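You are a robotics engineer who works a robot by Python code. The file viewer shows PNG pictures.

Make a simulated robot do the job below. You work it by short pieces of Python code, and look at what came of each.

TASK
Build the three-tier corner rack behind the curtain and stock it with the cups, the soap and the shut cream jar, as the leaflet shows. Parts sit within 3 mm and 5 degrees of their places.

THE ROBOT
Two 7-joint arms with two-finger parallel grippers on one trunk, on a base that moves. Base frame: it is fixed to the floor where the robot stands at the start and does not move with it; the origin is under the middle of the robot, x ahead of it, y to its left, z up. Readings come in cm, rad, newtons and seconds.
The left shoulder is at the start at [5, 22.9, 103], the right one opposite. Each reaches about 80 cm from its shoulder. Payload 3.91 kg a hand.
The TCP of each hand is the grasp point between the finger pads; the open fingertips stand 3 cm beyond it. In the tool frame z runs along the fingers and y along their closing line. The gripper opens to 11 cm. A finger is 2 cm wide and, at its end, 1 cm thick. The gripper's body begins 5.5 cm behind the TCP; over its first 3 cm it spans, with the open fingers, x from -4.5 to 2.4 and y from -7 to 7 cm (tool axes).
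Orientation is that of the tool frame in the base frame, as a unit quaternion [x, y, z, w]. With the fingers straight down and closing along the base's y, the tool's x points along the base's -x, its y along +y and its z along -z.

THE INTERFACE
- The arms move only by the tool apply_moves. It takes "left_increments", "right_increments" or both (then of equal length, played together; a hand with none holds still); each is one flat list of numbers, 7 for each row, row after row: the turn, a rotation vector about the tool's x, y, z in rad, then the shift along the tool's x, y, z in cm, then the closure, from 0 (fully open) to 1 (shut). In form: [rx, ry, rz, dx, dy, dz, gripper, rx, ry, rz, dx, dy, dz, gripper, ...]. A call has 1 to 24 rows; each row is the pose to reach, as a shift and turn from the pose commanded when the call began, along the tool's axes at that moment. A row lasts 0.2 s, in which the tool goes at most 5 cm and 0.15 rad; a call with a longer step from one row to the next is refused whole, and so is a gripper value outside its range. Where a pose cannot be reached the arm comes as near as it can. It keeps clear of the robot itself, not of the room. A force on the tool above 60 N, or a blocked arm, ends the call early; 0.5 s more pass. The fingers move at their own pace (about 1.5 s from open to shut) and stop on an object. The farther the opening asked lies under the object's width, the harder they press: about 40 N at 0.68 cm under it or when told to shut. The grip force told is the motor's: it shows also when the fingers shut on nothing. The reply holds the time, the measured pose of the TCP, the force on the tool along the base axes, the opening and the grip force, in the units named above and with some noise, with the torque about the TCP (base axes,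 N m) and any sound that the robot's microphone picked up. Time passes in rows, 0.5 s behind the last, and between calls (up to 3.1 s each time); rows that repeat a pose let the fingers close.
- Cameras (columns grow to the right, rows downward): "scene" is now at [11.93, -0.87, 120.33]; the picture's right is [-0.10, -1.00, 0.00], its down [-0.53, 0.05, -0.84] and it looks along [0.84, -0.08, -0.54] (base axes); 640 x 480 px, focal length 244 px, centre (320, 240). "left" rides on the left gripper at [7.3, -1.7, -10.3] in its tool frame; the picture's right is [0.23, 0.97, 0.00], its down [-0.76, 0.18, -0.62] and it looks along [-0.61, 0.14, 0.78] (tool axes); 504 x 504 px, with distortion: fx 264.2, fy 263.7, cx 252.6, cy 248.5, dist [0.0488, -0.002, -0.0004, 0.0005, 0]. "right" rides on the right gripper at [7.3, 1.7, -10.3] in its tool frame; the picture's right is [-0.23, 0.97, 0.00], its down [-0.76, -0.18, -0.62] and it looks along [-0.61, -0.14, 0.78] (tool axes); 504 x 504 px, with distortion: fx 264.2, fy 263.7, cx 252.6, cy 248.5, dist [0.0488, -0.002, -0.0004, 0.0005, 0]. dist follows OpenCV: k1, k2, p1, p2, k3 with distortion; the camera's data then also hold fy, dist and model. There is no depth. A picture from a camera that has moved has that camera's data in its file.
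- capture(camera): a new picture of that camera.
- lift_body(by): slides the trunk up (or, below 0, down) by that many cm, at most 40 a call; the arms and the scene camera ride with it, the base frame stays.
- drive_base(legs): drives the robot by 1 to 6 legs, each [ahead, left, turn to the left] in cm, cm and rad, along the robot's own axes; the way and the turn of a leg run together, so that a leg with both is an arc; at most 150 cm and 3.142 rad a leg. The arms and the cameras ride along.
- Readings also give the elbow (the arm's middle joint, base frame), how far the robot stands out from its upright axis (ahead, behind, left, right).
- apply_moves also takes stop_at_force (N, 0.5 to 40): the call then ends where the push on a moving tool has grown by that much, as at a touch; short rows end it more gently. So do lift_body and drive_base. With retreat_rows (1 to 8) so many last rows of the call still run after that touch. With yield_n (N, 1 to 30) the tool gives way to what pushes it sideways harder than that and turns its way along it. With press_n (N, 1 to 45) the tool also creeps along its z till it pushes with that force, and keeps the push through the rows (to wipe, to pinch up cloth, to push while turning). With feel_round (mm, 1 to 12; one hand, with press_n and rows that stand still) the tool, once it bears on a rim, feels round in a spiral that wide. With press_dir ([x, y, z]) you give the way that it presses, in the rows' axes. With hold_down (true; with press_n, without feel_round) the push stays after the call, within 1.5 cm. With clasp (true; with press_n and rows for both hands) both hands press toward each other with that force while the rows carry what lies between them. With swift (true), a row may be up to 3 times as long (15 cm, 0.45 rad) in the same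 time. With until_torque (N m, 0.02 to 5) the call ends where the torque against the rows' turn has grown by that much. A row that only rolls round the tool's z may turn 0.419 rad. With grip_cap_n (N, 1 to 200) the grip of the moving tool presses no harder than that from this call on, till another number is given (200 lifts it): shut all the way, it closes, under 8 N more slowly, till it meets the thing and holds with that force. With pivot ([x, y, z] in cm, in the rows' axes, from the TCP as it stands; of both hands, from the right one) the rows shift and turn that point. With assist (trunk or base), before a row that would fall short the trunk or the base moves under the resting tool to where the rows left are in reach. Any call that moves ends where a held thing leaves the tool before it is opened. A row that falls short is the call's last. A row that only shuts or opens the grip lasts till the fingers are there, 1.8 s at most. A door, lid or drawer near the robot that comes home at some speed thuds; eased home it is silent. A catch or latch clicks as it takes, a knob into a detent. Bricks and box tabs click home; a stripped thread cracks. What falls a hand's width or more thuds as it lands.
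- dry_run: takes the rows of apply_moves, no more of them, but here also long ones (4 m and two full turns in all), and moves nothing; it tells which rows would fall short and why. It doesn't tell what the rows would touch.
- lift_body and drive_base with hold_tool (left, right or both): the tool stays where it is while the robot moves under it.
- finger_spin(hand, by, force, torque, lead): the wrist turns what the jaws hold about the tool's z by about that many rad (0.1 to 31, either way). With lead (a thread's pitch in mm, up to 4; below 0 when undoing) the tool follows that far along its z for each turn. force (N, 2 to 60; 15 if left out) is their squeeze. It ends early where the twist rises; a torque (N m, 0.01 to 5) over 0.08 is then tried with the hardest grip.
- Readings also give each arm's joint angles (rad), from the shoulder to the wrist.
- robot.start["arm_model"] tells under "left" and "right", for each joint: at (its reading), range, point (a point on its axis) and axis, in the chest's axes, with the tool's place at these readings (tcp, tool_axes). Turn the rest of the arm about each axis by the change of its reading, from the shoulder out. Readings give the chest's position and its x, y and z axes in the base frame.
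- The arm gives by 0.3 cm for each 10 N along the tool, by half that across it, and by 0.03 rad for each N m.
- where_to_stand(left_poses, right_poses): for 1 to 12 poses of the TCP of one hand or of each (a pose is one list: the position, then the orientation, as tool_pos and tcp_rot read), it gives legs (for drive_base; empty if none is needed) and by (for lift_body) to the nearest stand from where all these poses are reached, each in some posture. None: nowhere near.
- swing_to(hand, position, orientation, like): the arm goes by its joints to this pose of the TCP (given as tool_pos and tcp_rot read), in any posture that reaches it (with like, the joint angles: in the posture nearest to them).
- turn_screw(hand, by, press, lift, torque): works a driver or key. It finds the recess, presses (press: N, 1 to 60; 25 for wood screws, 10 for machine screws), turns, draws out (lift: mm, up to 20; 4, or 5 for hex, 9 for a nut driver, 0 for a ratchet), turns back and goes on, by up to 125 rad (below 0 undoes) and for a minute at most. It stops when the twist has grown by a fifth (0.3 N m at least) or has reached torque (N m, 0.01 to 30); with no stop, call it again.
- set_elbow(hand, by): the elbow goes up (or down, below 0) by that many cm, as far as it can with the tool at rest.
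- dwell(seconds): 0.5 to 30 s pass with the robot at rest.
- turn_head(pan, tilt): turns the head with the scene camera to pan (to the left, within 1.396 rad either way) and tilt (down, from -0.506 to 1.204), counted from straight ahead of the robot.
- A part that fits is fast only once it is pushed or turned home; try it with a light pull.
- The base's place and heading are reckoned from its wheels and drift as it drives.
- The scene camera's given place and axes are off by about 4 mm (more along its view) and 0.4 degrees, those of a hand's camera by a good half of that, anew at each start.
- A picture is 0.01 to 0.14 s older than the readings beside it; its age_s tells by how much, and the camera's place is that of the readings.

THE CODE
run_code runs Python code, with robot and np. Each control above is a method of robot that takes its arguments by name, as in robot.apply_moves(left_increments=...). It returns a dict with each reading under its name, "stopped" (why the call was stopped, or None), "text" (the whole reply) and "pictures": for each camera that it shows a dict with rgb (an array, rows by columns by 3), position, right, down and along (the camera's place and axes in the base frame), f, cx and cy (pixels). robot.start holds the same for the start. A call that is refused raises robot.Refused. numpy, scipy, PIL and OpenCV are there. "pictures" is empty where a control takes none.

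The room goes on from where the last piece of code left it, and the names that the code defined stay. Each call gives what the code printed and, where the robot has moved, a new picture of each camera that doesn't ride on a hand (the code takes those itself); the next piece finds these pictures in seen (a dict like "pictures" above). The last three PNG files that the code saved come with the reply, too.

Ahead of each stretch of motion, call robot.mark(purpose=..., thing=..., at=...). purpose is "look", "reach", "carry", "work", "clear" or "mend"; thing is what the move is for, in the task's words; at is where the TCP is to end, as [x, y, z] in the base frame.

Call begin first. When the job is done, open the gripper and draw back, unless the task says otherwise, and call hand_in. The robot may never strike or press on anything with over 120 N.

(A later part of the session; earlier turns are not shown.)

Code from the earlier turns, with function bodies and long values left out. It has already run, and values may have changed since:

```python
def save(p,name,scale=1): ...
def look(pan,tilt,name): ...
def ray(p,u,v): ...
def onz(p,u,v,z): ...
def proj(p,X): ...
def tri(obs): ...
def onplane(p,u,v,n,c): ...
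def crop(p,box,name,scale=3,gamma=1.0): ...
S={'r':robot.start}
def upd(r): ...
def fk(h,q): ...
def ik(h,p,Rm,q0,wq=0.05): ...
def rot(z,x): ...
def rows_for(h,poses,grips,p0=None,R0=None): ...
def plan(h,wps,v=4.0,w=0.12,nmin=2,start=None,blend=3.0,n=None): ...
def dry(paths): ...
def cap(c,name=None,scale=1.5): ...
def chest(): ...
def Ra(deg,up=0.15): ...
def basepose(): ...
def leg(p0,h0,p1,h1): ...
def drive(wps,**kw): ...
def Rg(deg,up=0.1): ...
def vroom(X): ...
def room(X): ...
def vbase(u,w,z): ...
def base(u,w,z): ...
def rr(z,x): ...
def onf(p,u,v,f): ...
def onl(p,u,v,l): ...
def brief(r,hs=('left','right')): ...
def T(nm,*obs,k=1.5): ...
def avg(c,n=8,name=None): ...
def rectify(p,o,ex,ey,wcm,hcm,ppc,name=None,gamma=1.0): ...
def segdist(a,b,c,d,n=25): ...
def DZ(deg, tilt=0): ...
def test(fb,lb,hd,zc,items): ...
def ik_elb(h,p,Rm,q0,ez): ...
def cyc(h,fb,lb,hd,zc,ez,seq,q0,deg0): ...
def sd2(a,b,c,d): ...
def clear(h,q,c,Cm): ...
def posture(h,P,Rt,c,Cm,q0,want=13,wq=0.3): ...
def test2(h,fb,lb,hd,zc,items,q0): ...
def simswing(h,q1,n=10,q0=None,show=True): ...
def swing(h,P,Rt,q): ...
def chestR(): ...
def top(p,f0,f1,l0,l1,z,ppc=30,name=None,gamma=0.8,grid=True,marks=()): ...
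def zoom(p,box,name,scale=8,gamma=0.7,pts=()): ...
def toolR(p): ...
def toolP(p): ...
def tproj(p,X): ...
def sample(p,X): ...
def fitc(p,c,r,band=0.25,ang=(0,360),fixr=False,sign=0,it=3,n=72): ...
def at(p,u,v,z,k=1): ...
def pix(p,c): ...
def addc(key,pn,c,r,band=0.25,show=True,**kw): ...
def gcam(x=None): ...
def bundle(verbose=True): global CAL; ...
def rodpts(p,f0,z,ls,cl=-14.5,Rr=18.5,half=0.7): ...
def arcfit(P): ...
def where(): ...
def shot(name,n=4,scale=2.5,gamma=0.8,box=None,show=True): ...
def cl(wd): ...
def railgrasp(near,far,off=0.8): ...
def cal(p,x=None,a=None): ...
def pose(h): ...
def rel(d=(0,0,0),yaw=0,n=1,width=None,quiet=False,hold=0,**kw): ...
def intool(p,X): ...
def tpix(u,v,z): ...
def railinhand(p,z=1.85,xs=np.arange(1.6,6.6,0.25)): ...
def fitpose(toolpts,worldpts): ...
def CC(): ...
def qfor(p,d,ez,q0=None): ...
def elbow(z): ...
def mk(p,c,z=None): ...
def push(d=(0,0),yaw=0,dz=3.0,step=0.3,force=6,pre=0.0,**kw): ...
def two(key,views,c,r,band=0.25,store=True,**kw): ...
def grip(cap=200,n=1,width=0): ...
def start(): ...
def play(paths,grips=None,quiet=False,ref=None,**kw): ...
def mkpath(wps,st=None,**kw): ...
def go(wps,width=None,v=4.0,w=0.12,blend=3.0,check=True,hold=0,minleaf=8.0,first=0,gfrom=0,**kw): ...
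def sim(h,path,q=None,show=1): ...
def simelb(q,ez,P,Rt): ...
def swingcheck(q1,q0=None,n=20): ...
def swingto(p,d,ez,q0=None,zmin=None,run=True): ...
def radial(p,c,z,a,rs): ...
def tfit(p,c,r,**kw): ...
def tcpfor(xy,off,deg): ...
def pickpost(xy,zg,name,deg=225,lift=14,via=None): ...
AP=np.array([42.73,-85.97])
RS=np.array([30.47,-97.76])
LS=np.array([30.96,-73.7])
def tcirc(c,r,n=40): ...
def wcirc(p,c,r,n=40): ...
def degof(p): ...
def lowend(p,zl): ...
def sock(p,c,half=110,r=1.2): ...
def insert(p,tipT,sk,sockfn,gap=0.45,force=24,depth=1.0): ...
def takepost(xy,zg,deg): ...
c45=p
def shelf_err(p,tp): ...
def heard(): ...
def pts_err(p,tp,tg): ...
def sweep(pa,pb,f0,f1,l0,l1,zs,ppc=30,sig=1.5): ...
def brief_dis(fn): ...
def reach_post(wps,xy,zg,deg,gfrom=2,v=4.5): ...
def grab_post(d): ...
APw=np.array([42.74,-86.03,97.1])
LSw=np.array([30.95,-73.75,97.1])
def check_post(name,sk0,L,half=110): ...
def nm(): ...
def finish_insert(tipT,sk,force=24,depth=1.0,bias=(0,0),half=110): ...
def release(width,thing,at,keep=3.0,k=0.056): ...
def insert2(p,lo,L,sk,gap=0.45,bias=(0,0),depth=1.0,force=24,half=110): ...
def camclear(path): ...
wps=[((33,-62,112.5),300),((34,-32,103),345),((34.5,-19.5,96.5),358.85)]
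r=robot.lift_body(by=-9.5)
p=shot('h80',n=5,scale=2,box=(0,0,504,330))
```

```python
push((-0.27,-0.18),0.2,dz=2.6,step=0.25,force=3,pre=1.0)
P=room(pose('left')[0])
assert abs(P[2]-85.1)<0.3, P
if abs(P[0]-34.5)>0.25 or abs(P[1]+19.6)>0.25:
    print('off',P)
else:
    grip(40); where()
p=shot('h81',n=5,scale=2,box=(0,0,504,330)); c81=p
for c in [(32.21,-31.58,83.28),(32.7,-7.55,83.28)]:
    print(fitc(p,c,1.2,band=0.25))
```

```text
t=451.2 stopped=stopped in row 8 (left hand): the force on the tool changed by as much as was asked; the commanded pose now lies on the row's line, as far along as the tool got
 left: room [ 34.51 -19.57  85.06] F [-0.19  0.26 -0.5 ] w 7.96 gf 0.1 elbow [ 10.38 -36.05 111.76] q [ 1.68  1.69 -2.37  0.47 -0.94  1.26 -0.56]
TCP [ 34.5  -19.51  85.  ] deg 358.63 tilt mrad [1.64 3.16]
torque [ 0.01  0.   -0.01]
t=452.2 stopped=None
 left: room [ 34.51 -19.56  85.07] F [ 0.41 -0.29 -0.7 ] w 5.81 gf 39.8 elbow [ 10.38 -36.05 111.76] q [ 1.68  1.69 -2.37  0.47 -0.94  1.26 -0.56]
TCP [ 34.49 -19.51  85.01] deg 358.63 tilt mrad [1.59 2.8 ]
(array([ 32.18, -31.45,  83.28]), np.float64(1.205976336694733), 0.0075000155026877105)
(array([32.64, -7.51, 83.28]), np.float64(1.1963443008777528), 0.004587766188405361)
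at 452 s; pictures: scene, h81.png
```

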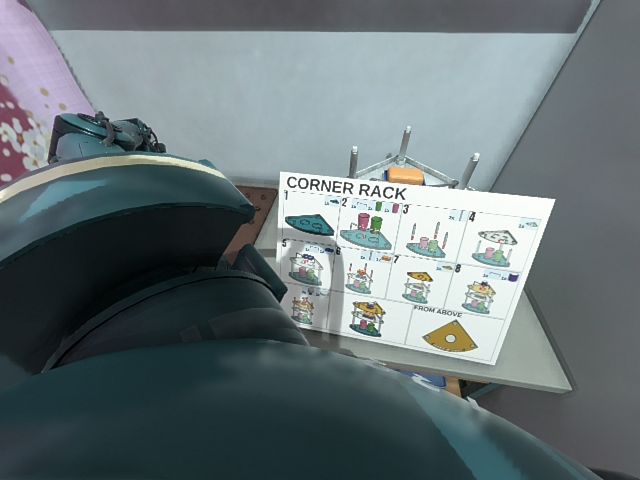

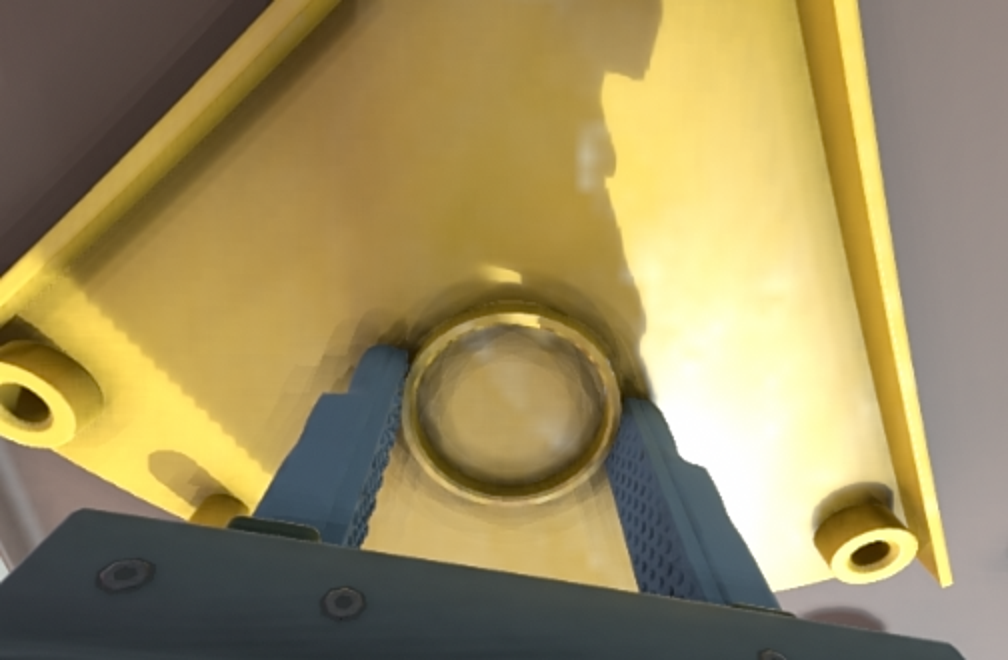

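```python
robot.mark(purpose='carry',thing='yellow shelf',at=list(base(32.8,-85.8,108.8)))
r=robot.lift_body(by=9.5); upd(r); brief(r); S['cmd']=None
print([l for l in r['text'].split('\n') if 'chest pos' in l or 'left_ft' in l or 'heard' in l])
where()
p=shot('h82',scale=2,box=(0,0,504,330)); c82=p
for q_ in (c81,c82,c45):
    a_=tfit(q_,np.array([-2.14,12.05,1.79]),1.2,band=0.3); b_=tfit(q_,np.array([-2.14,-12.0,1.79]),1.2,band=0.3); print(a_,b_)
```

```text
t=454.0 stopped=None
 left: room [ 34.49 -19.63  94.47] F [ 0.15 -0.48 -1.8 ] w 5.81 gf 39.2 elbow [ 10.65 -35.77 121.41] q [ 1.68  1.69 -2.38  0.47 -0.94  1.26 -0.56]
 right: room [ -52.85 -101.77   46.04] F [-0.37  0.83 -0.8 ] w 10.99 gf 0.1 elbow [-53.38 -96.8   94.69] q [-0.25  0.42 -0.69  0.56 -2.27  0.16 -0.65]
['left_ft_torque: [-0.05, 0.0, 0.01]', 'chest position: [100.01, -69.14, 123.19]']
TCP [ 34.54 -19.61  94.4 ] deg 358.59 tilt mrad [2.7  1.51]
(array([-2.1 , 12.11,  1.79]), np.float64(1.2154983923775537), 0.007996124459994248) (array([ -2.16, -11.97,   1.79]), np.float64(1.2000736071929048), 0.0033120181634321106)
(array([-2.11, 12.12,  1.79]), np.float64(1.2151617728710167), 0.009290666501060968) (array([ -2.14, -11.94,   1.79]), np.float64(1.165682984628276), 0.009314979462841978)
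(array([-2.14, 12.04,  1.79]), np.float64(1.2213614083417028), 0.006287676804700926) (array([ -2.13, -12.01,   1.79]), np.float64(1.2130997842815237), 0.009520113697250258)
at 454 s; pictures: scene, h82.png
```

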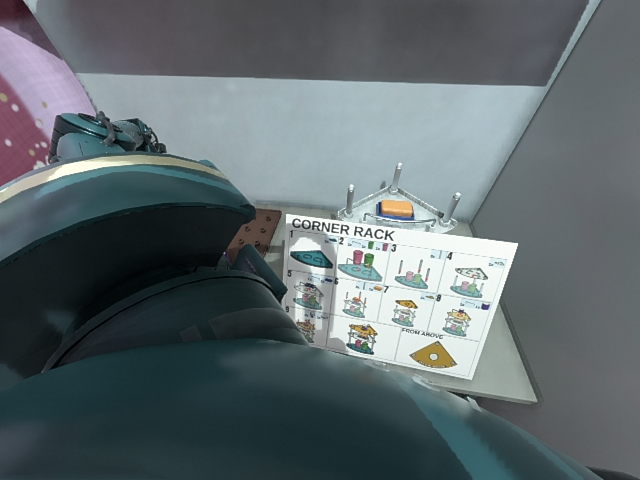

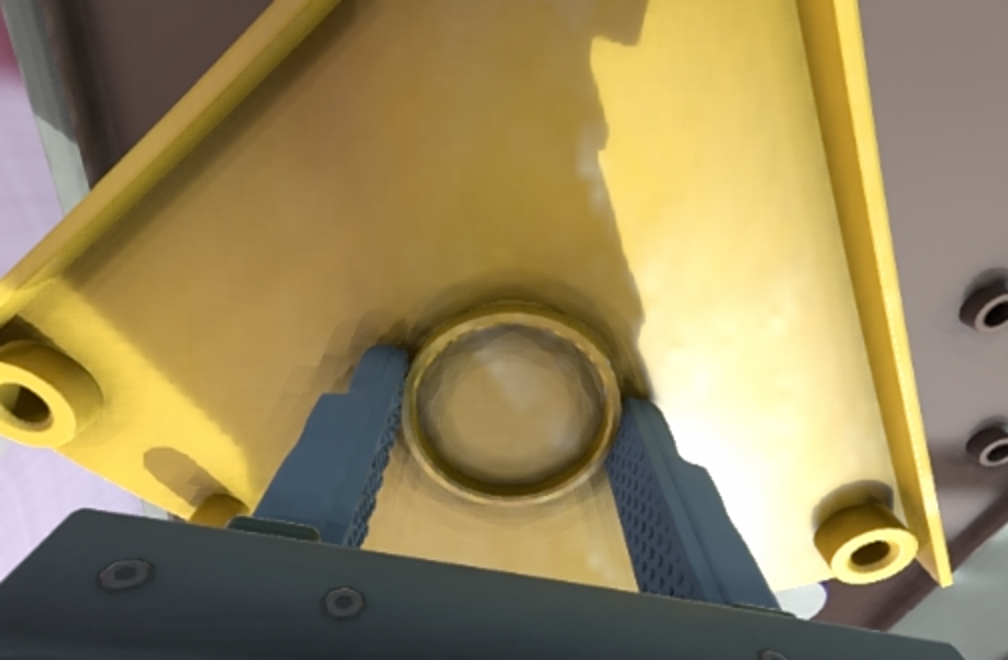

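```python
tpY=[(-2.10,12.10,4.6),(-2.14,-11.96,4.6),(9.91,0.05,4.6)]
tgY=[(30.42,-97.80),(30.92,-73.77),(42.73,-86.02)]
t,dg,err=fitpose([a[:2] for a in tpY],tgY); print(t,dg,err); dg=dg%360
wps=[((33.6,-24,101),dg),((33,-42,111),dg),((32.8,-56,113.8),dg),((t[0],-80,113.8),dg),((t[0],t[1],111.4),dg)]
qq=sim('left',mkpath(wps,v=3.3),show=3)
assert 1.2<qq[0]<2.1
go(wps,v=3.3,hold=1)
p=shot('h83',n=6,scale=2,box=(0,0,504,330)); c83=p
a_=tfit(p,np.array([-2.1,12.11,1.79]),1.2,band=0.3); b_=tfit(p,np.array([-2.15,-11.96,1.79]),1.2,band=0.3); print(a_,b_)
d,yw,z_=pts_err(p,tpY,tgY)
```

```text
[ 32.8  -85.76] 358.7317183910655 0.021669656301824602
sim 0 [ 34.35 -20.48  95.71] elb [  8.82 -34.61 122.17] q [ 1.58  1.76 -2.08  0.61 -1.15  1.29 -0.47] e0.00 leaf 26.4 least 26.4
sim 3 [ 33.51 -26.74 102.52] elb [  4.01 -31.71 124.57] q [ 1.42  1.95 -1.59  1.09 -1.45  1.46 -0.12] e0.00 leaf 29.0 least 26.4
sim 6 [ 33.23 -35.08 107.15] elb [  3.4  -31.46 125.29] q [ 1.4   1.98 -1.4   1.39 -1.51  1.6   0.17] e0.00 leaf 29.3 least 26.4
sim 9 [ 32.98 -43.6  111.27] elb [  5.51 -32.52 125.14] q [ 1.41  1.9  -1.25  1.57 -1.52  1.74  0.43] e0.00 leaf 28.6 least 26.4
sim 12 [ 32.84 -52.93 113.19] elb [  9.75 -35.33 124.41] q [ 1.43  1.73 -1.17  1.67 -1.52  1.83  0.7 ] e0.00 leaf 26.3 least 26.3
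sim 15 [ 32.8 -62.4 113.8] elb [ 14.7  -40.25 123.55] q [ 1.45  1.5  -1.14  1.69 -1.54  1.88  0.93] e0.00 leaf 22.8 least 22.8
sim 18 [ 32.8  -71.94 113.8 ] elb [ 18.87 -47.19 122.95] q [ 1.48  1.24 -1.15  1.61 -1.59  1.91  1.11] e0.00 leaf 18.8 least 18.8
sim 21 [ 32.8  -81.34 113.16] elb [ 21.15 -55.27 122.77] q [ 1.51  0.97 -1.19  1.44 -1.65  1.89  1.2 ] e0.00 leaf 15.5 least 15.5
sim 23 [ 32.8  -85.76 111.4 ] elb [ 21.44 -59.13 122.3 ] q [ 1.5   0.84 -1.22  1.34 -1.69  1.85  1.21] e0.00 leaf 14.5 least 14.5
sim 23 [ 32.8  -85.76 111.4 ] elb [ 21.44 -59.13 122.3 ] q [ 1.5   0.84 -1.22  1.34 -1.69  1.85  1.21] e0.00 leaf 14.5 least 14.5
t=459.5 stopped=None
 left: room [ 33.36 -85.3  111.57] F [ 0.45  0.25 -2.  ] w 5.81 gf 39.7 elbow [ 21.56 -58.99 122.91] q [ 1.52  0.85 -1.25  1.33 -1.67  1.84  1.21]
TCP [ 33.35 -85.33 111.5 ] deg 359.16 tilt mrad [-1.01  1.24]
(array([-2.11, 12.11,  1.79]), np.float64(1.2131719895774904), 0.009720438234608445) (array([ -2.14, -11.96,   1.79]), np.float64(1.1950934810388174), 0.007620042501428603)
pts [[31.07, -97.39, 106.89], [31.38, -73.33, 106.91], [43.26, -85.52, 106.89]] err [[-0.65, -0.41], [-0.46, -0.44], [-0.53, -0.5]] yaw -0.43 shift [-0.55 -0.44]
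at 460 s; pictures: scene, h83.png
```

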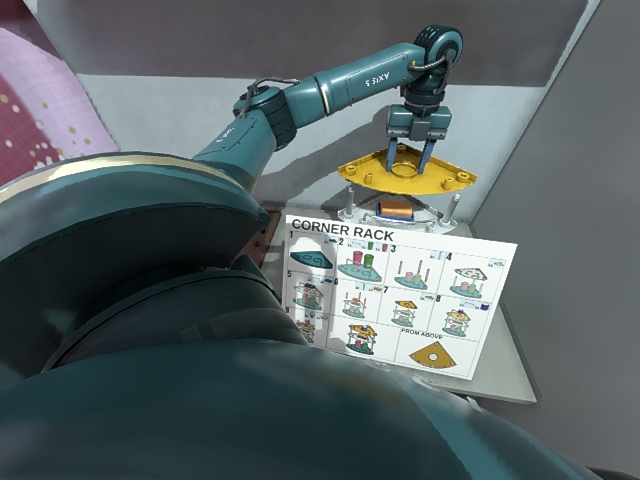

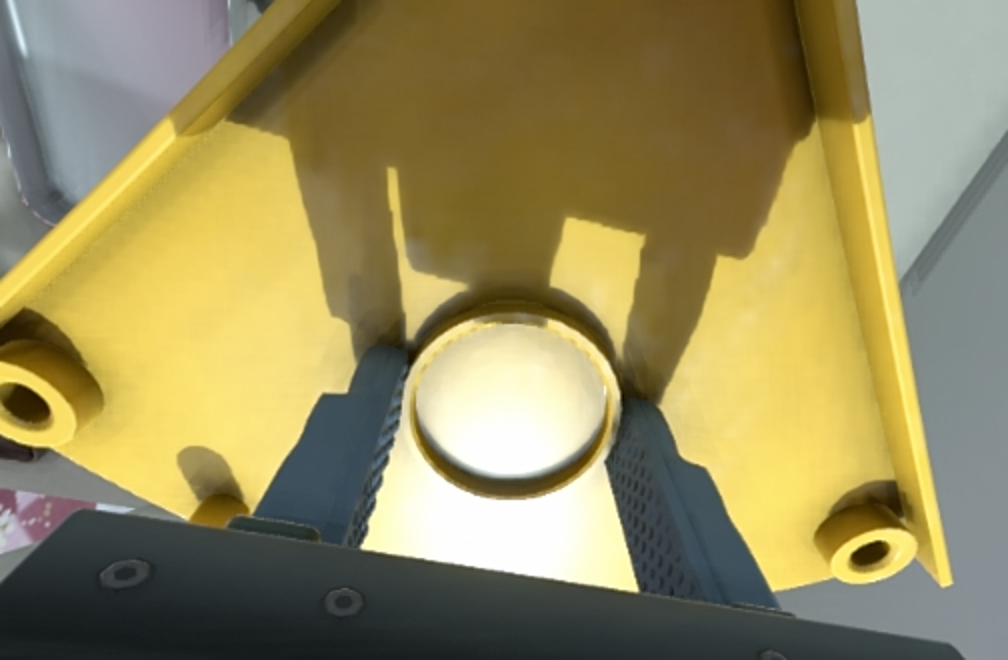

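```python
rel((d[0]*0.85,d[1]*0.85,-1.1),yw,n=2,hold=1)
p=shot('h84',n=8,show=False)
d,yw,z_=pts_err(p,tpY,tgY)
```

```text
t=460.2 stopped=None
 left: room [ 32.88 -85.93 110.42] F [-0.79  0.17 -1.2 ] w 5.81 gf 40.2 elbow [ 21.63 -58.9  122.43] q [ 1.5   0.85 -1.25  1.34 -1.68  1.82  1.22]
TCP [ 32.84 -85.94 110.36] deg 358.56 tilt mrad [ 0.69 -0.04]
pts [[30.45, -97.98, 105.76], [31.01, -73.93, 105.76], [42.75, -86.24, 105.77]] err [[-0.03, 0.18], [-0.09, 0.16], [-0.02, 0.22]] yaw 0.17 shift [-0.05  0.18]
at 460 s; pictures: scene
```

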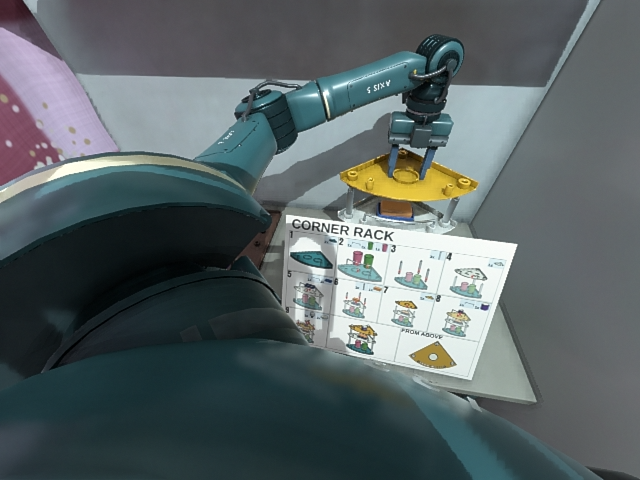

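```python
push((-0.02,0.11),0.12,dz=2.2,step=0.2,force=8,pre=0.15); heard()
p=shot('h85',n=6,scale=2,box=(0,0,504,330)); c85=p
a_=tfit(p,np.array([-2.1,12.11,1.79]),1.2,band=0.3); b_=tfit(p,np.array([-2.15,-11.96,1.79]),1.2,band=0.3); print(a_,b_)
d,yw,z_=pts_err(p,tpY,tgY)
```

```text
t=462.3 stopped=stopped in row 8 (left hand): the force on the tool changed by as much as was asked; the commanded pose now lies on the row's line, as far along as the tool got
 left: room [ 32.71 -85.88 109.41] F [ 0.37  4.11 -0.2 ] w 5.81 gf 39.4 elbow [ 21.4  -59.08 122.  ] q [ 1.48  0.86 -1.25  1.36 -1.69  1.8   1.23]
TCP [ 32.74 -85.89 109.43] deg 358.59 tilt mrad [ 7.14 -2.16]
torque [-0.09  0.06 -0.06]
HEARD: []
(array([-2.11, 12.09,  1.79]), np.float64(1.209339839589152), 0.011250022766297415) (array([ -2.13, -11.93,   1.79]), np.float64(1.1739275338356812), 0.007548792075804072)
pts [[30.38, -97.95, 104.83], [30.93, -73.89, 104.79], [42.68, -86.2, 104.9]] err [[0.04, 0.15], [-0.01, 0.12], [0.05, 0.18]] yaw 0.14 shift [0.02 0.14]
at 462 s; pictures: scene, h85.png
```

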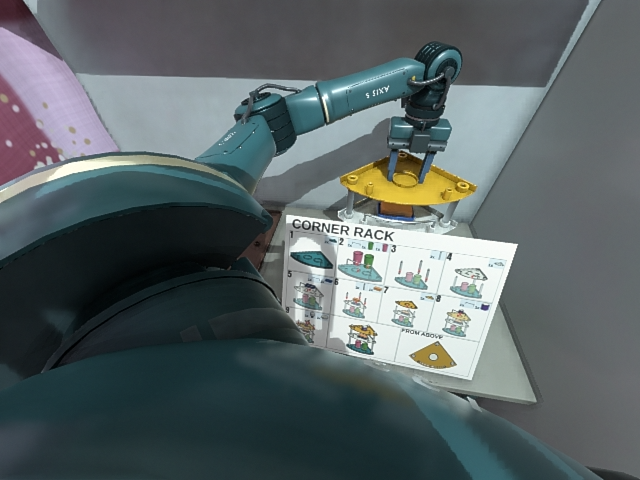

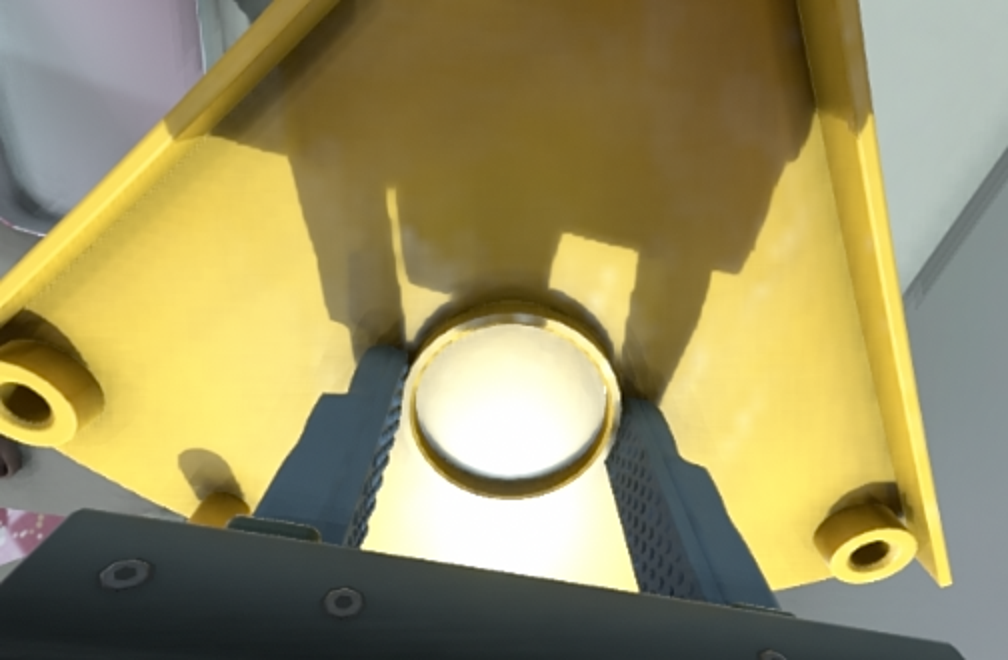

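```python
push((0.02,0.16),0.08,dz=1.2,step=0.15,force=8,pre=0.0); heard()
p=shot('h86',n=6,show=False); c86=p
a_=tfit(p,np.array([-2.1,12.11,1.79]),1.2,band=0.3); b_=tfit(p,np.array([-2.15,-11.96,1.79]),1.2,band=0.3); print(a_,b_)
d,yw,z_=pts_err(p,tpY,tgY)
```

```text
t=464.9 stopped=stopped in row 9 (left hand): the force on the tool changed by as much as was asked; the commanded pose now lies on the row's line, as far along as the tool got
 left: room [ 32.89 -85.81 108.86] F [ 0.15 -0.48  0.8 ] w 5.81 gf 39.8 elbow [ 21.56 -58.86 121.48] q [ 1.47  0.85 -1.26  1.35 -1.69  1.79  1.22]
TCP [ 32.82 -85.84 108.82] deg 358.70 tilt mrad [-2.55  5.18]
torque [ 0.04  0.   -0.01]
HEARD: []
(array([-2.11, 12.1 ,  1.79]), np.float64(1.2068480655618041), 0.009061053843820189) (array([ -2.13, -11.94,   1.79]), np.float64(1.18894762465632), 0.005153533572480407)
pts [[30.43, -97.87, 104.16], [30.94, -73.81, 104.28], [42.72, -86.09, 104.19]] err [[-0.01, 0.07], [-0.02, 0.04], [0.01, 0.07]] yaw 0.04 shift [-0.01  0.06]
at 465 s; pictures: scene
```

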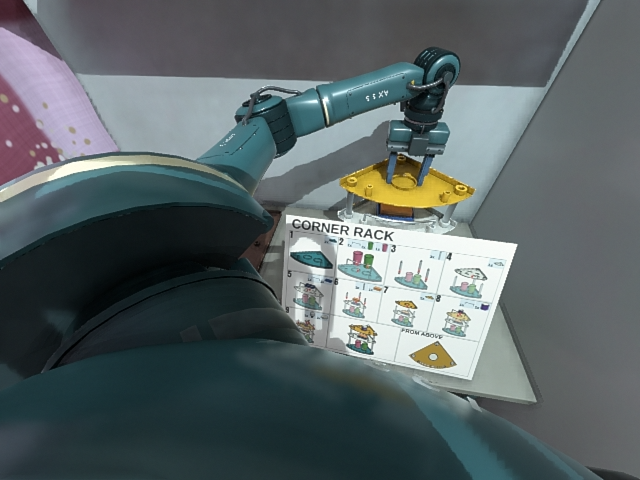

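```python
robot.mark(purpose='work',thing='yellow shelf',at=list(base(32.82,-85.84,108.75)))
push((0,0),0,dz=1.6,step=0.4,force=22,pre=0.0); heard()
release(7.5,'yellow shelf',(31,-84,118))
P=room(pose('left')[0])
go([((P[0],P[1],113),358.7),((31,-85.5,117),315),((29.5,-85,118.5),272)],w=0.14,hold=1)
p=shot('h87',n=6,scale=2,box=(0,0,504,330)); c87=p
top(p,20,48,-103,-68,107.0,ppc=30,name='t87.png',marks=[(*AP,1.2),(*RS,1.2),(*LS,1.2)])
print(fitc(p,(*AP,107.0),1.2,band=0.25),fitc(p,(*LS,107.0),1.2,band=0.25),fitc(p,(27.24,-77.5,107.8),0.78,band=0.25))
```

```text
t=466.4 stopped=stopped in row 4 (left hand): the force on the tool changed by as much as was asked; the commanded pose now lies on the row's line, as far along as the tool got
 left: room [ 32.88 -85.83 108.85] F [ 1.26 -0.02  3.6 ] w 5.81 gf 40.5 elbow [ 21.57 -58.67 121.53] q [ 1.46  0.86 -1.25  1.36 -1.69  1.79  1.22]
TCP [ 32.79 -85.78 108.74] deg 358.45 tilt mrad [3.79 3.05]
torque [ 0.03 -0.01 -0.02]
HEARD: []
t=467.7 stopped=None
 left: room [ 32.91 -85.82 108.85] F [-0.16 -0.16  0.5 ] w 7.52 gf 0.0 elbow [ 21.57 -58.67 121.53] q [ 1.46  0.86 -1.25  1.36 -1.69  1.79  1.22]
sim 12 [ 29.5 -85.  118.5] elb [ 21.37 -58.71 125.39] q [ 1.64  0.86 -1.21  1.43 -1.58  1.99 -0.19] e0.00 leaf 17.1 least 14.5
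t=470.9 stopped=None
 left: room [ 29.53 -84.98 118.48] F [ 0.04  0.85 -0.2 ] w 7.52 gf 0.0 elbow [ 21.19 -57.71 128.36] q [ 1.81  0.88 -1.47  1.42 -1.45  1.87 -0.19]
TCP [ 29.58 -84.97 118.49] deg 272.30 tilt mrad [-4.47 -0.06]
(array([ 42.74, -86.13, 107.  ]), np.float64(1.1995604861691274), 0.0032322255152063308) (array([ 30.97, -73.89, 107.  ]), np.float64(1.2089929598922462), 0.0074522865966046275) (array([ 27.27, -77.64, 107.8 ]), np.float64(0.7593874651607009), 0.011209698568954384)
at 471 s; pictures: scene, h87.png, t87.png
```

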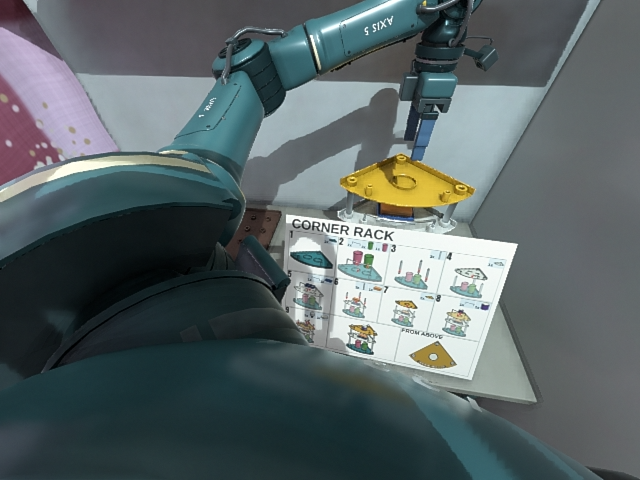

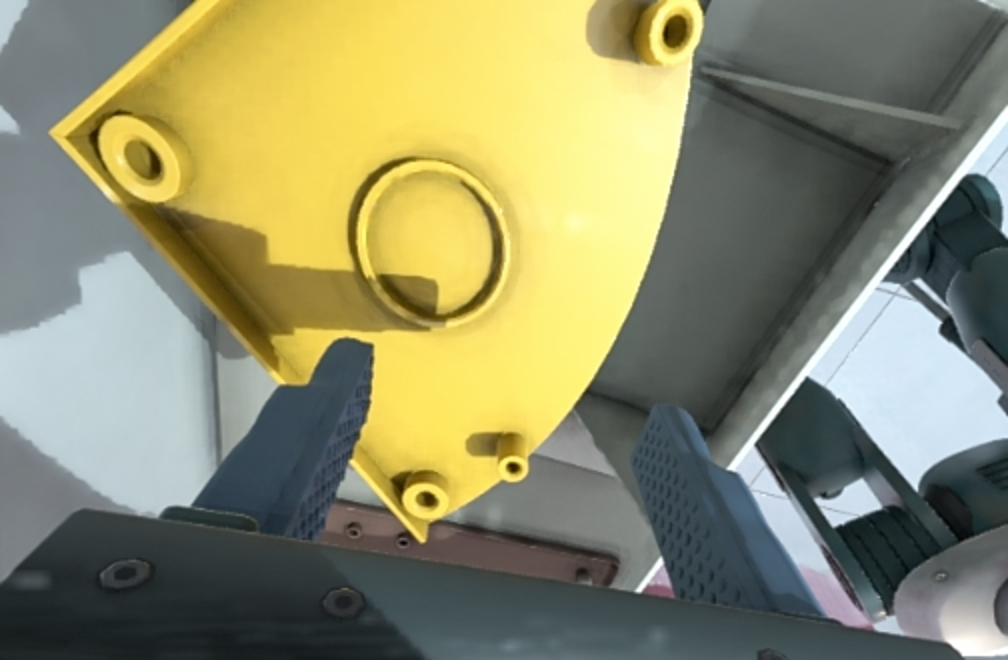

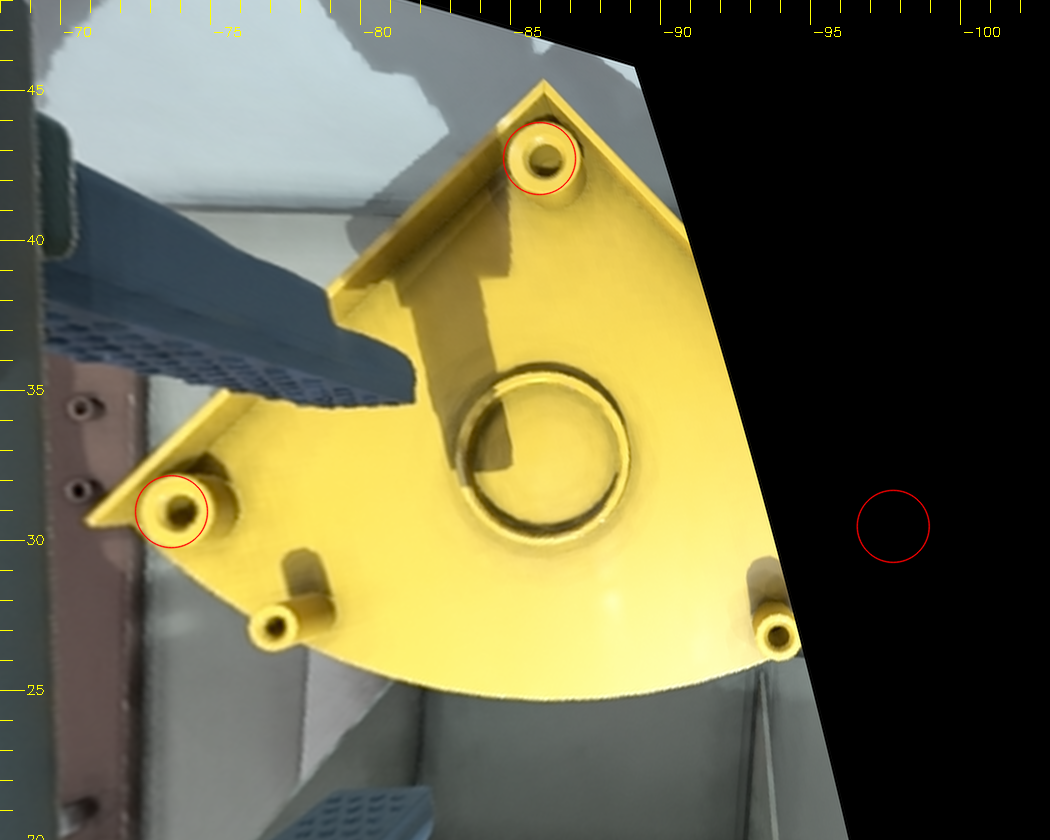

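```python
print(fitc(c87,(26.9,-93.85,107.8),0.78,band=0.25),fitc(c87,(26.9,-93.85,107.8),0.36,band=0.15), fitc(c87,(32.75,-85.95,106.45),2.63,band=0.15))
xy,dg=railgrasp((21.85,-22.53),(22.1,-6.35)); print(xy,dg)
wps=[((29.5,-62,116),272),((26,-36,104),272),((xy[0],xy[1]-1,94),dg),((xy[0],xy[1],90.5),dg)]
qq=sim('left',mkpath(wps,v=4.5),show=3)
robot.mark(purpose='reach',thing='third rail',at=list(base(xy[0],xy[1],86.3)))
go(wps,v=4.5,width=3.2,hold=1)
p=shot('h88',n=4,scale=2,box=(0,0,504,330)); c88=p
top(p,14,30,-26,-2,84.5,ppc=40,name='t88.png')
Pp=rodpts(c88,20.15,84.5,np.arange(-21,-8.9,1.0)); print(np.round(Pp,2))
```

```text
(array([ 26.95, -93.88, 107.8 ]), np.float64(0.7445563186770459), 0.006936196548102116) (array([ 26.89, -93.87, 107.8 ]), np.float64(0.4191487173760846), 0.013798547661014907) (array([ 32.7 , -85.93, 106.45]), np.float64(2.668251237075831), 0.012882333793355098)
[ 20.19 -15.21] 271.46537944799076
sim 0 [ 29.5  -82.83 118.26] elb [ 20.81 -55.6  127.94] q [ 1.81  0.95 -1.46  1.49 -1.45  1.88 -0.2 ] e0.00 leaf 19.5 least 19.5
sim 3 [ 29.5  -69.82 116.85] elb [ 17.28 -44.35 125.53] q [ 1.81  1.34 -1.45  1.74 -1.45  1.91 -0.34] e0.00 leaf 21.8 least 19.5
sim 6 [ 28.87 -57.29 113.83] elb [ 10.28 -35.88 122.81] q [ 1.81  1.71 -1.46  1.86 -1.5   1.91 -0.61] e0.00 leaf 24.2 least 19.5
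sim 9 [ 27.28 -45.49 108.38] elb [  1.81 -30.95 120.74] q [ 1.77  2.03 -1.55  1.86 -1.6   1.8  -0.95] e0.00 leaf 25.8 least 19.5
sim 12 [ 25.35 -33.79 102.88] elb [ -4.3  -29.34 119.61] q [ 1.76  2.24 -1.65  1.69 -1.68  1.65 -1.32] e0.00 leaf 30.3 least 19.5
sim 15 [ 22.04 -22.49  97.17] elb [ -7.21 -29.15 118.29] q [ 1.79  2.34 -1.77  1.39 -1.72  1.51 -1.7 ] e0.00 leaf 30.6 least 19.5
sim 18 [ 20.19 -15.21  90.5 ] elb [ -5.31 -29.89 115.69] q [ 1.93  2.3  -1.93  1.01 -1.73  1.37 -2.  ] e0.00 leaf 30.0 least 19.5
sim 18 [ 20.19 -15.21  90.5 ] elb [ -5.31 -29.89 115.69] q [ 1.93  2.3  -1.93  1.01 -1.73  1.37 -2.  ] e0.00 leaf 30.0 least 19.5
t=475.3 stopped=None
 left: room [ 19.51 -15.39  90.15] F [ 0.28 -0.54 -0.2 ] w 3.24 gf 0.0 elbow [ -5.93 -29.66 116.33] q [ 1.87  2.31 -1.97  1.05 -1.67  1.33 -1.97]
TCP [ 19.53 -15.42  90.07] deg 271.72 tilt mrad [-5.16 -3.42]
[[ 21.08 -21.     0.62]
 [ 20.77 -20.     0.6 ]
 [ 20.51 -19.     0.6 ]
 [ 20.31 -18.     0.62]
 [ 20.17 -17.     0.62]
 [ 20.06 -16.     0.58]
 [ 20.03 -15.     0.62]
 [ 20.02 -14.     0.6 ]
 [ 20.1  -13.     0.66]
 [ 20.21 -12.     0.62]
 [ 20.59 -11.     1.1 ]
 [ 20.81 -10.     1.12]
 [ 21.09  -9.     1.2 ]]
at 475 s; pictures: scene, h88.png, t88.png
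```

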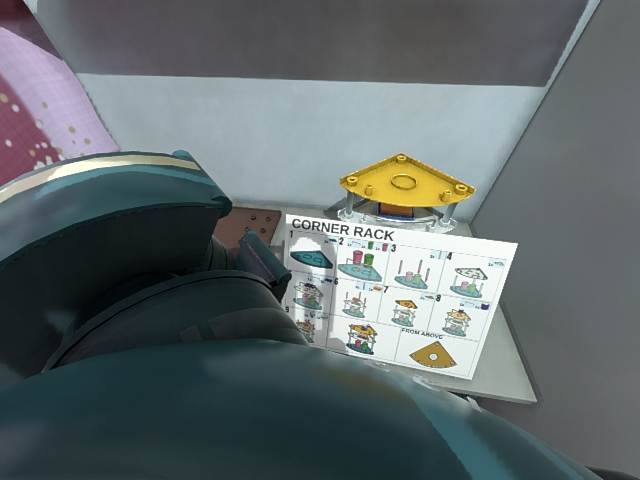

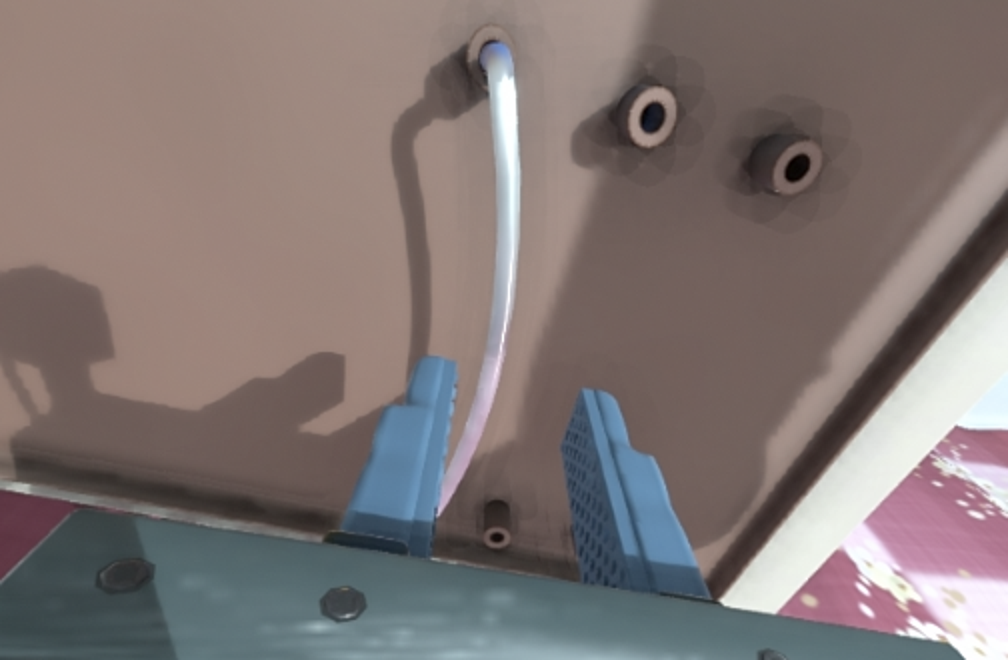

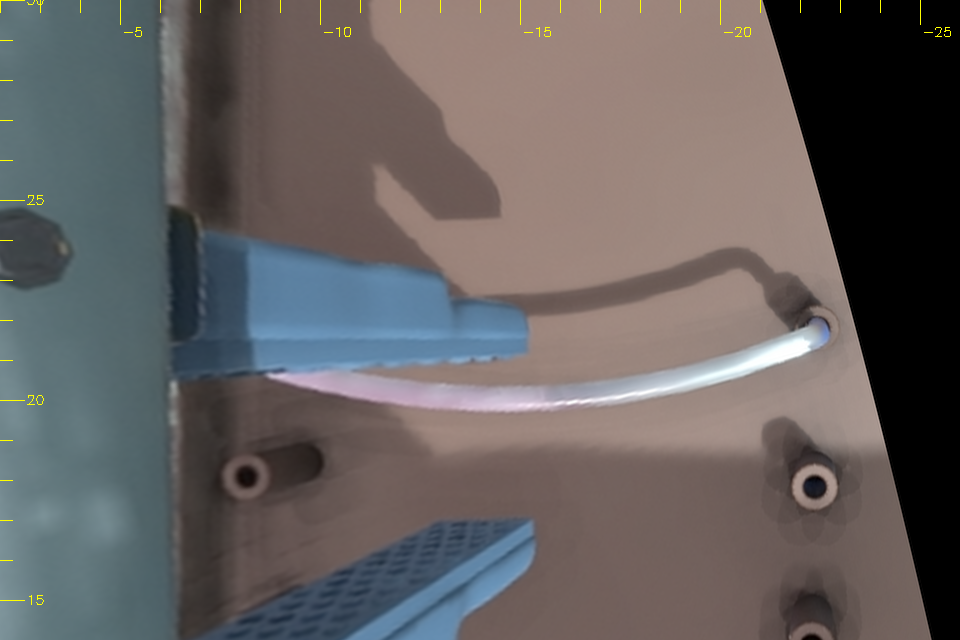

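```python
rel((0.52,0.08,86.3-90.07),-0.25,n=4,hold=1)
grip(40); where()
p=shot('h89',n=4,show=False); c89=p
hn=fitc(c89,(21.8,-22.5,82.45),0.62,band=0.2); print(hn, fitc(c88,(17.4,-22.47,82.45),0.62,band=0.2),fitc(c88,(17.65,-6.3,82.45),0.62,band=0.2))
legs=[intool(c89,np.array([hn[0][0],hn[0][1],80.45])),intool(c89,np.array([hn[0][0]+0.31,hn[0][1]+16.2,80.45]))]; print(legs)
robot.mark(purpose='carry',thing='third rail',at=list(base(25.25,-86.35,111.6)))
Fr=vroom(np.array(S['r']['left_force'])); print(Fr)
rel((0.02*Fr[0],0.02*Fr[1],4.0),0,n=4,hold=1)
p=shot('h90',n=4,scale=2,box=(0,0,504,330)); c90=p
print(fitc(c90,(22.1,-6.3,82.45),0.62,band=0.25),fitc(c90,(22.1,-6.3,82.45),0.34,band=0.15),fitc(c90,(21.8,-22.5,82.45),0.62,band=0.2))
pts=list(tcirc((legs[0][0],legs[0][1],5.85),0.3))
zoom(c89,(235,0,300,50),'z89.png',scale=12,pts=pts)
zoom(c90,(235,0,300,50),'z90.png',scale=12,pts=pts)
```

```text
t=476.4 stopped=None
 left: room [ 20.24 -15.37  86.46] F [0.51 0.37 0.9 ] w 3.24 gf 0.0 elbow [ -3.93 -30.22 114.94] q [ 1.98  2.27 -2.09  0.94 -1.66  1.26 -2.02]
TCP [ 20.24 -15.39  86.44] deg 271.75 tilt mrad [-7.15 -4.11]
t=477.4 stopped=None
 left: room [ 20.2  -15.39  86.49] F [0.42 0.34 1.  ] w 0.45 gf 40.3 elbow [ -4.21 -30.23 115.23] q [ 1.98  2.27 -2.09  0.94 -1.66  1.26 -2.02]
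TCP [ 20.15 -15.37  86.46] deg 271.27 tilt mrad [-5.99 -4.55]
(array([ 21.8 , -22.49,  82.45]), np.float64(0.5894993697841959), 0.012429556176070906) (array([ 17.34, -22.36,  82.45]), np.float64(0.6334075352589107), 0.005288811980366074) (array([17.63, -6.29, 82.45]), np.float64(0.6333686283780382), 0.0118369754633693)
[array([ 7.14, -1.53,  6.03]), array([-9.05, -2.2 ,  5.96])]
[0.42 0.34 1.  ]
t=478.7 stopped=None
 left: room [ 19.99 -15.24  90.69] F [ 0.06  0.13 -0.1 ] w 0.45 gf 40.4 elbow [ -5.24 -29.33 116.69] q [ 1.87  2.29 -1.96  1.03 -1.66  1.34 -1.99]
TCP [ 20.04 -15.25  90.63] deg 271.14 tilt mrad [-6.03 -2.97]
(array([22.03, -6.34, 82.45]), np.float64(0.6771230331992516), 0.019243856180812674) (array([22.1 , -6.34, 82.45]), np.float64(0.33051916866483866), 0.00485929120189134) (array([ 21.85, -22.47,  82.45]), np.float64(0.5862502931954932), 0.012368179665946201)
at 479 s; pictures: scene, h90.png, z89.png, z90.png
```

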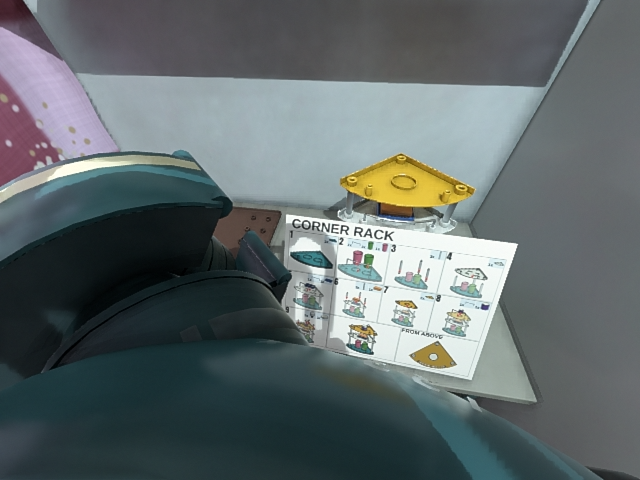

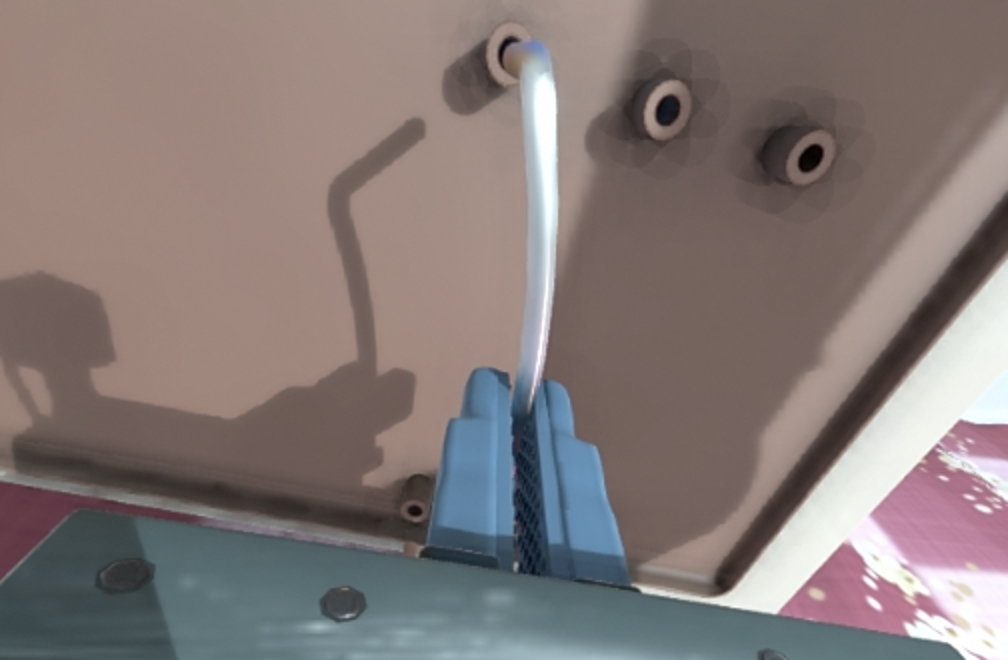

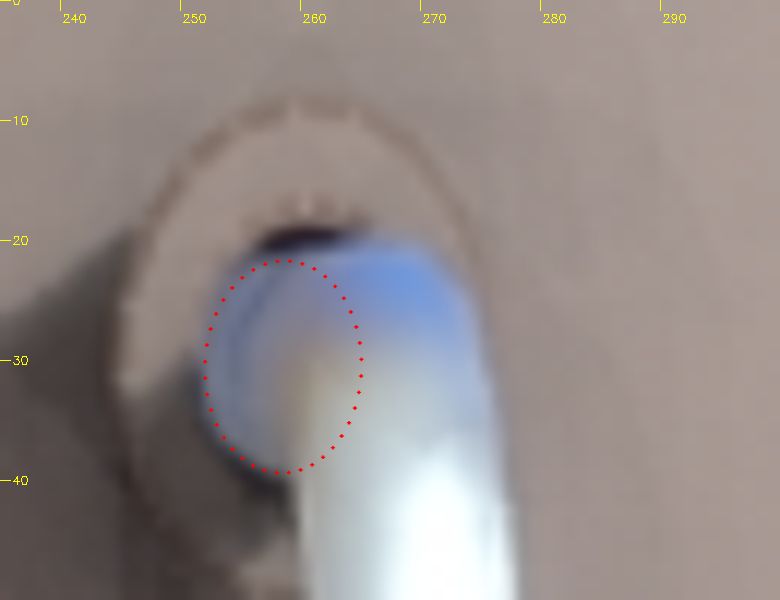

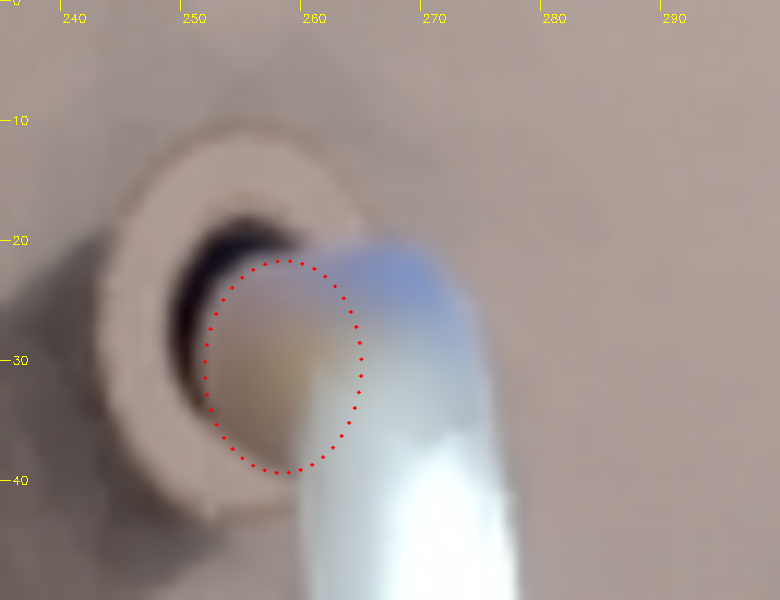

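```python
tpR=[(7.15,-1.56,6.0),(-9.05,-2.2,6.0)]; tgR=[(26.92,-93.88),(27.27,-77.64)]
t,dg,err=fitpose([a[:2] for a in tpR],tgR); print(t,dg,err)
wps=[((22,-23,98),271),((28.5,-45,112),271),((28,-62,117),dg),((t[0],t[1]+3,117),dg),((t[0],t[1],115.1),dg)]
qq=sim('left',mkpath(wps,v=4.0),show=3)
assert 1.2<qq[0]<2.2
go(wps,v=4.0,hold=1)
p=shot('h91',n=6,scale=2,box=(0,0,504,330)); c91=p
print(fitc(p,(26.92,-93.88,107.8),0.76,band=0.3),fitc(p,(27.27,-77.64,107.8),0.76,band=0.3))
d,yw,zt=pts_err(p,tpR,tgR)
pts=list(tcirc(tpR[0],0.3))+list(wcirc(p,(26.92,-93.88,107.8),0.76))+list(wcirc(p,(26.92,-93.88,107.8),0.42))
zoom(p,(220,0,310,70),'z91.png',scale=10,pts=pts)
```

```text
[ 25.23 -86.74] 271.0277287687154 0.015563419707746107
sim 0 [ 20.39 -16.63  91.94] elb [ -6.01 -29.26 117.42] q [ 1.83  2.31 -1.92  1.12 -1.67  1.36 -1.93] e0.00 leaf 30.3 least 30.3
sim 3 [ 22.64 -25.15  99.36] elb [ -7.17 -28.76 120.12] q [ 1.71  2.33 -1.72  1.5  -1.66  1.52 -1.61] e0.00 leaf 30.6 least 30.3
sim 6 [ 25.43 -34.61 105.39] elb [ -3.98 -29.07 121.44] q [ 1.67  2.23 -1.56  1.71 -1.62  1.67 -1.3 ] e0.00 leaf 30.3 least 30.3
sim 9 [ 28.15 -44.12 111.34] elb [  2.35 -30.89 122.36] q [ 1.67  2.01 -1.4   1.79 -1.56  1.84 -1.01] e0.00 leaf 28.5 least 28.5
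sim 12 [ 28.21 -55.01 114.94] elb [  8.93 -34.6  123.16] q [ 1.69  1.76 -1.32  1.87 -1.48  1.93 -0.67] e0.00 leaf 25.7 least 25.7
sim 15 [ 27.46 -66.24 117.  ] elb [ 15.48 -41.21 124.42] q [ 1.71  1.46 -1.3   1.86 -1.43  1.96 -0.36] e0.00 leaf 22.9 least 22.9
sim 18 [ 26.   -77.71 117.  ] elb [ 19.97 -50.16 125.57] q [ 1.7   1.14 -1.32  1.76 -1.44  1.92 -0.13] e0.00 leaf 19.2 least 19.2
sim 21 [ 25.23 -86.74 115.1 ] elb [ 21.39 -58.13 125.7 ] q [ 1.67  0.88 -1.37  1.6  -1.5   1.85 -0.05] e0.00 leaf 17.4 least 17.4
sim 21 [ 25.23 -86.74 115.1 ] elb [ 21.39 -58.13 125.7 ] q [ 1.67  0.88 -1.37  1.6  -1.5   1.85 -0.05] e0.00 leaf 17.4 least 17.4
t=483.4 stopped=None
 left: room [ 25.74 -86.74 114.82] F [-0.53  0.36 -0.9 ] w 0.45 gf 39.8 elbow [ 21.33 -58.   126.24] q [ 1.69  0.88 -1.41  1.58 -1.49  1.82 -0.06]
TCP [ 25.73 -86.69 114.71] deg 271.27 tilt mrad [1.67 0.96]
(array([ 27.04, -93.83, 107.8 ]), np.float64(0.671796403580327), 0.020294664055380794) (array([ 27.1 , -77.64, 107.8 ]), np.float64(0.7928815513198236), 0.008551141120766636)
pts [[27.46, -93.79, 108.71], [27.74, -77.58, 108.72]] err [[-0.54, -0.09], [-0.47, -0.06]] yaw -0.24 shift [-0.51 -0.06]
at 483 s; pictures: scene, h91.png, z91.png
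```

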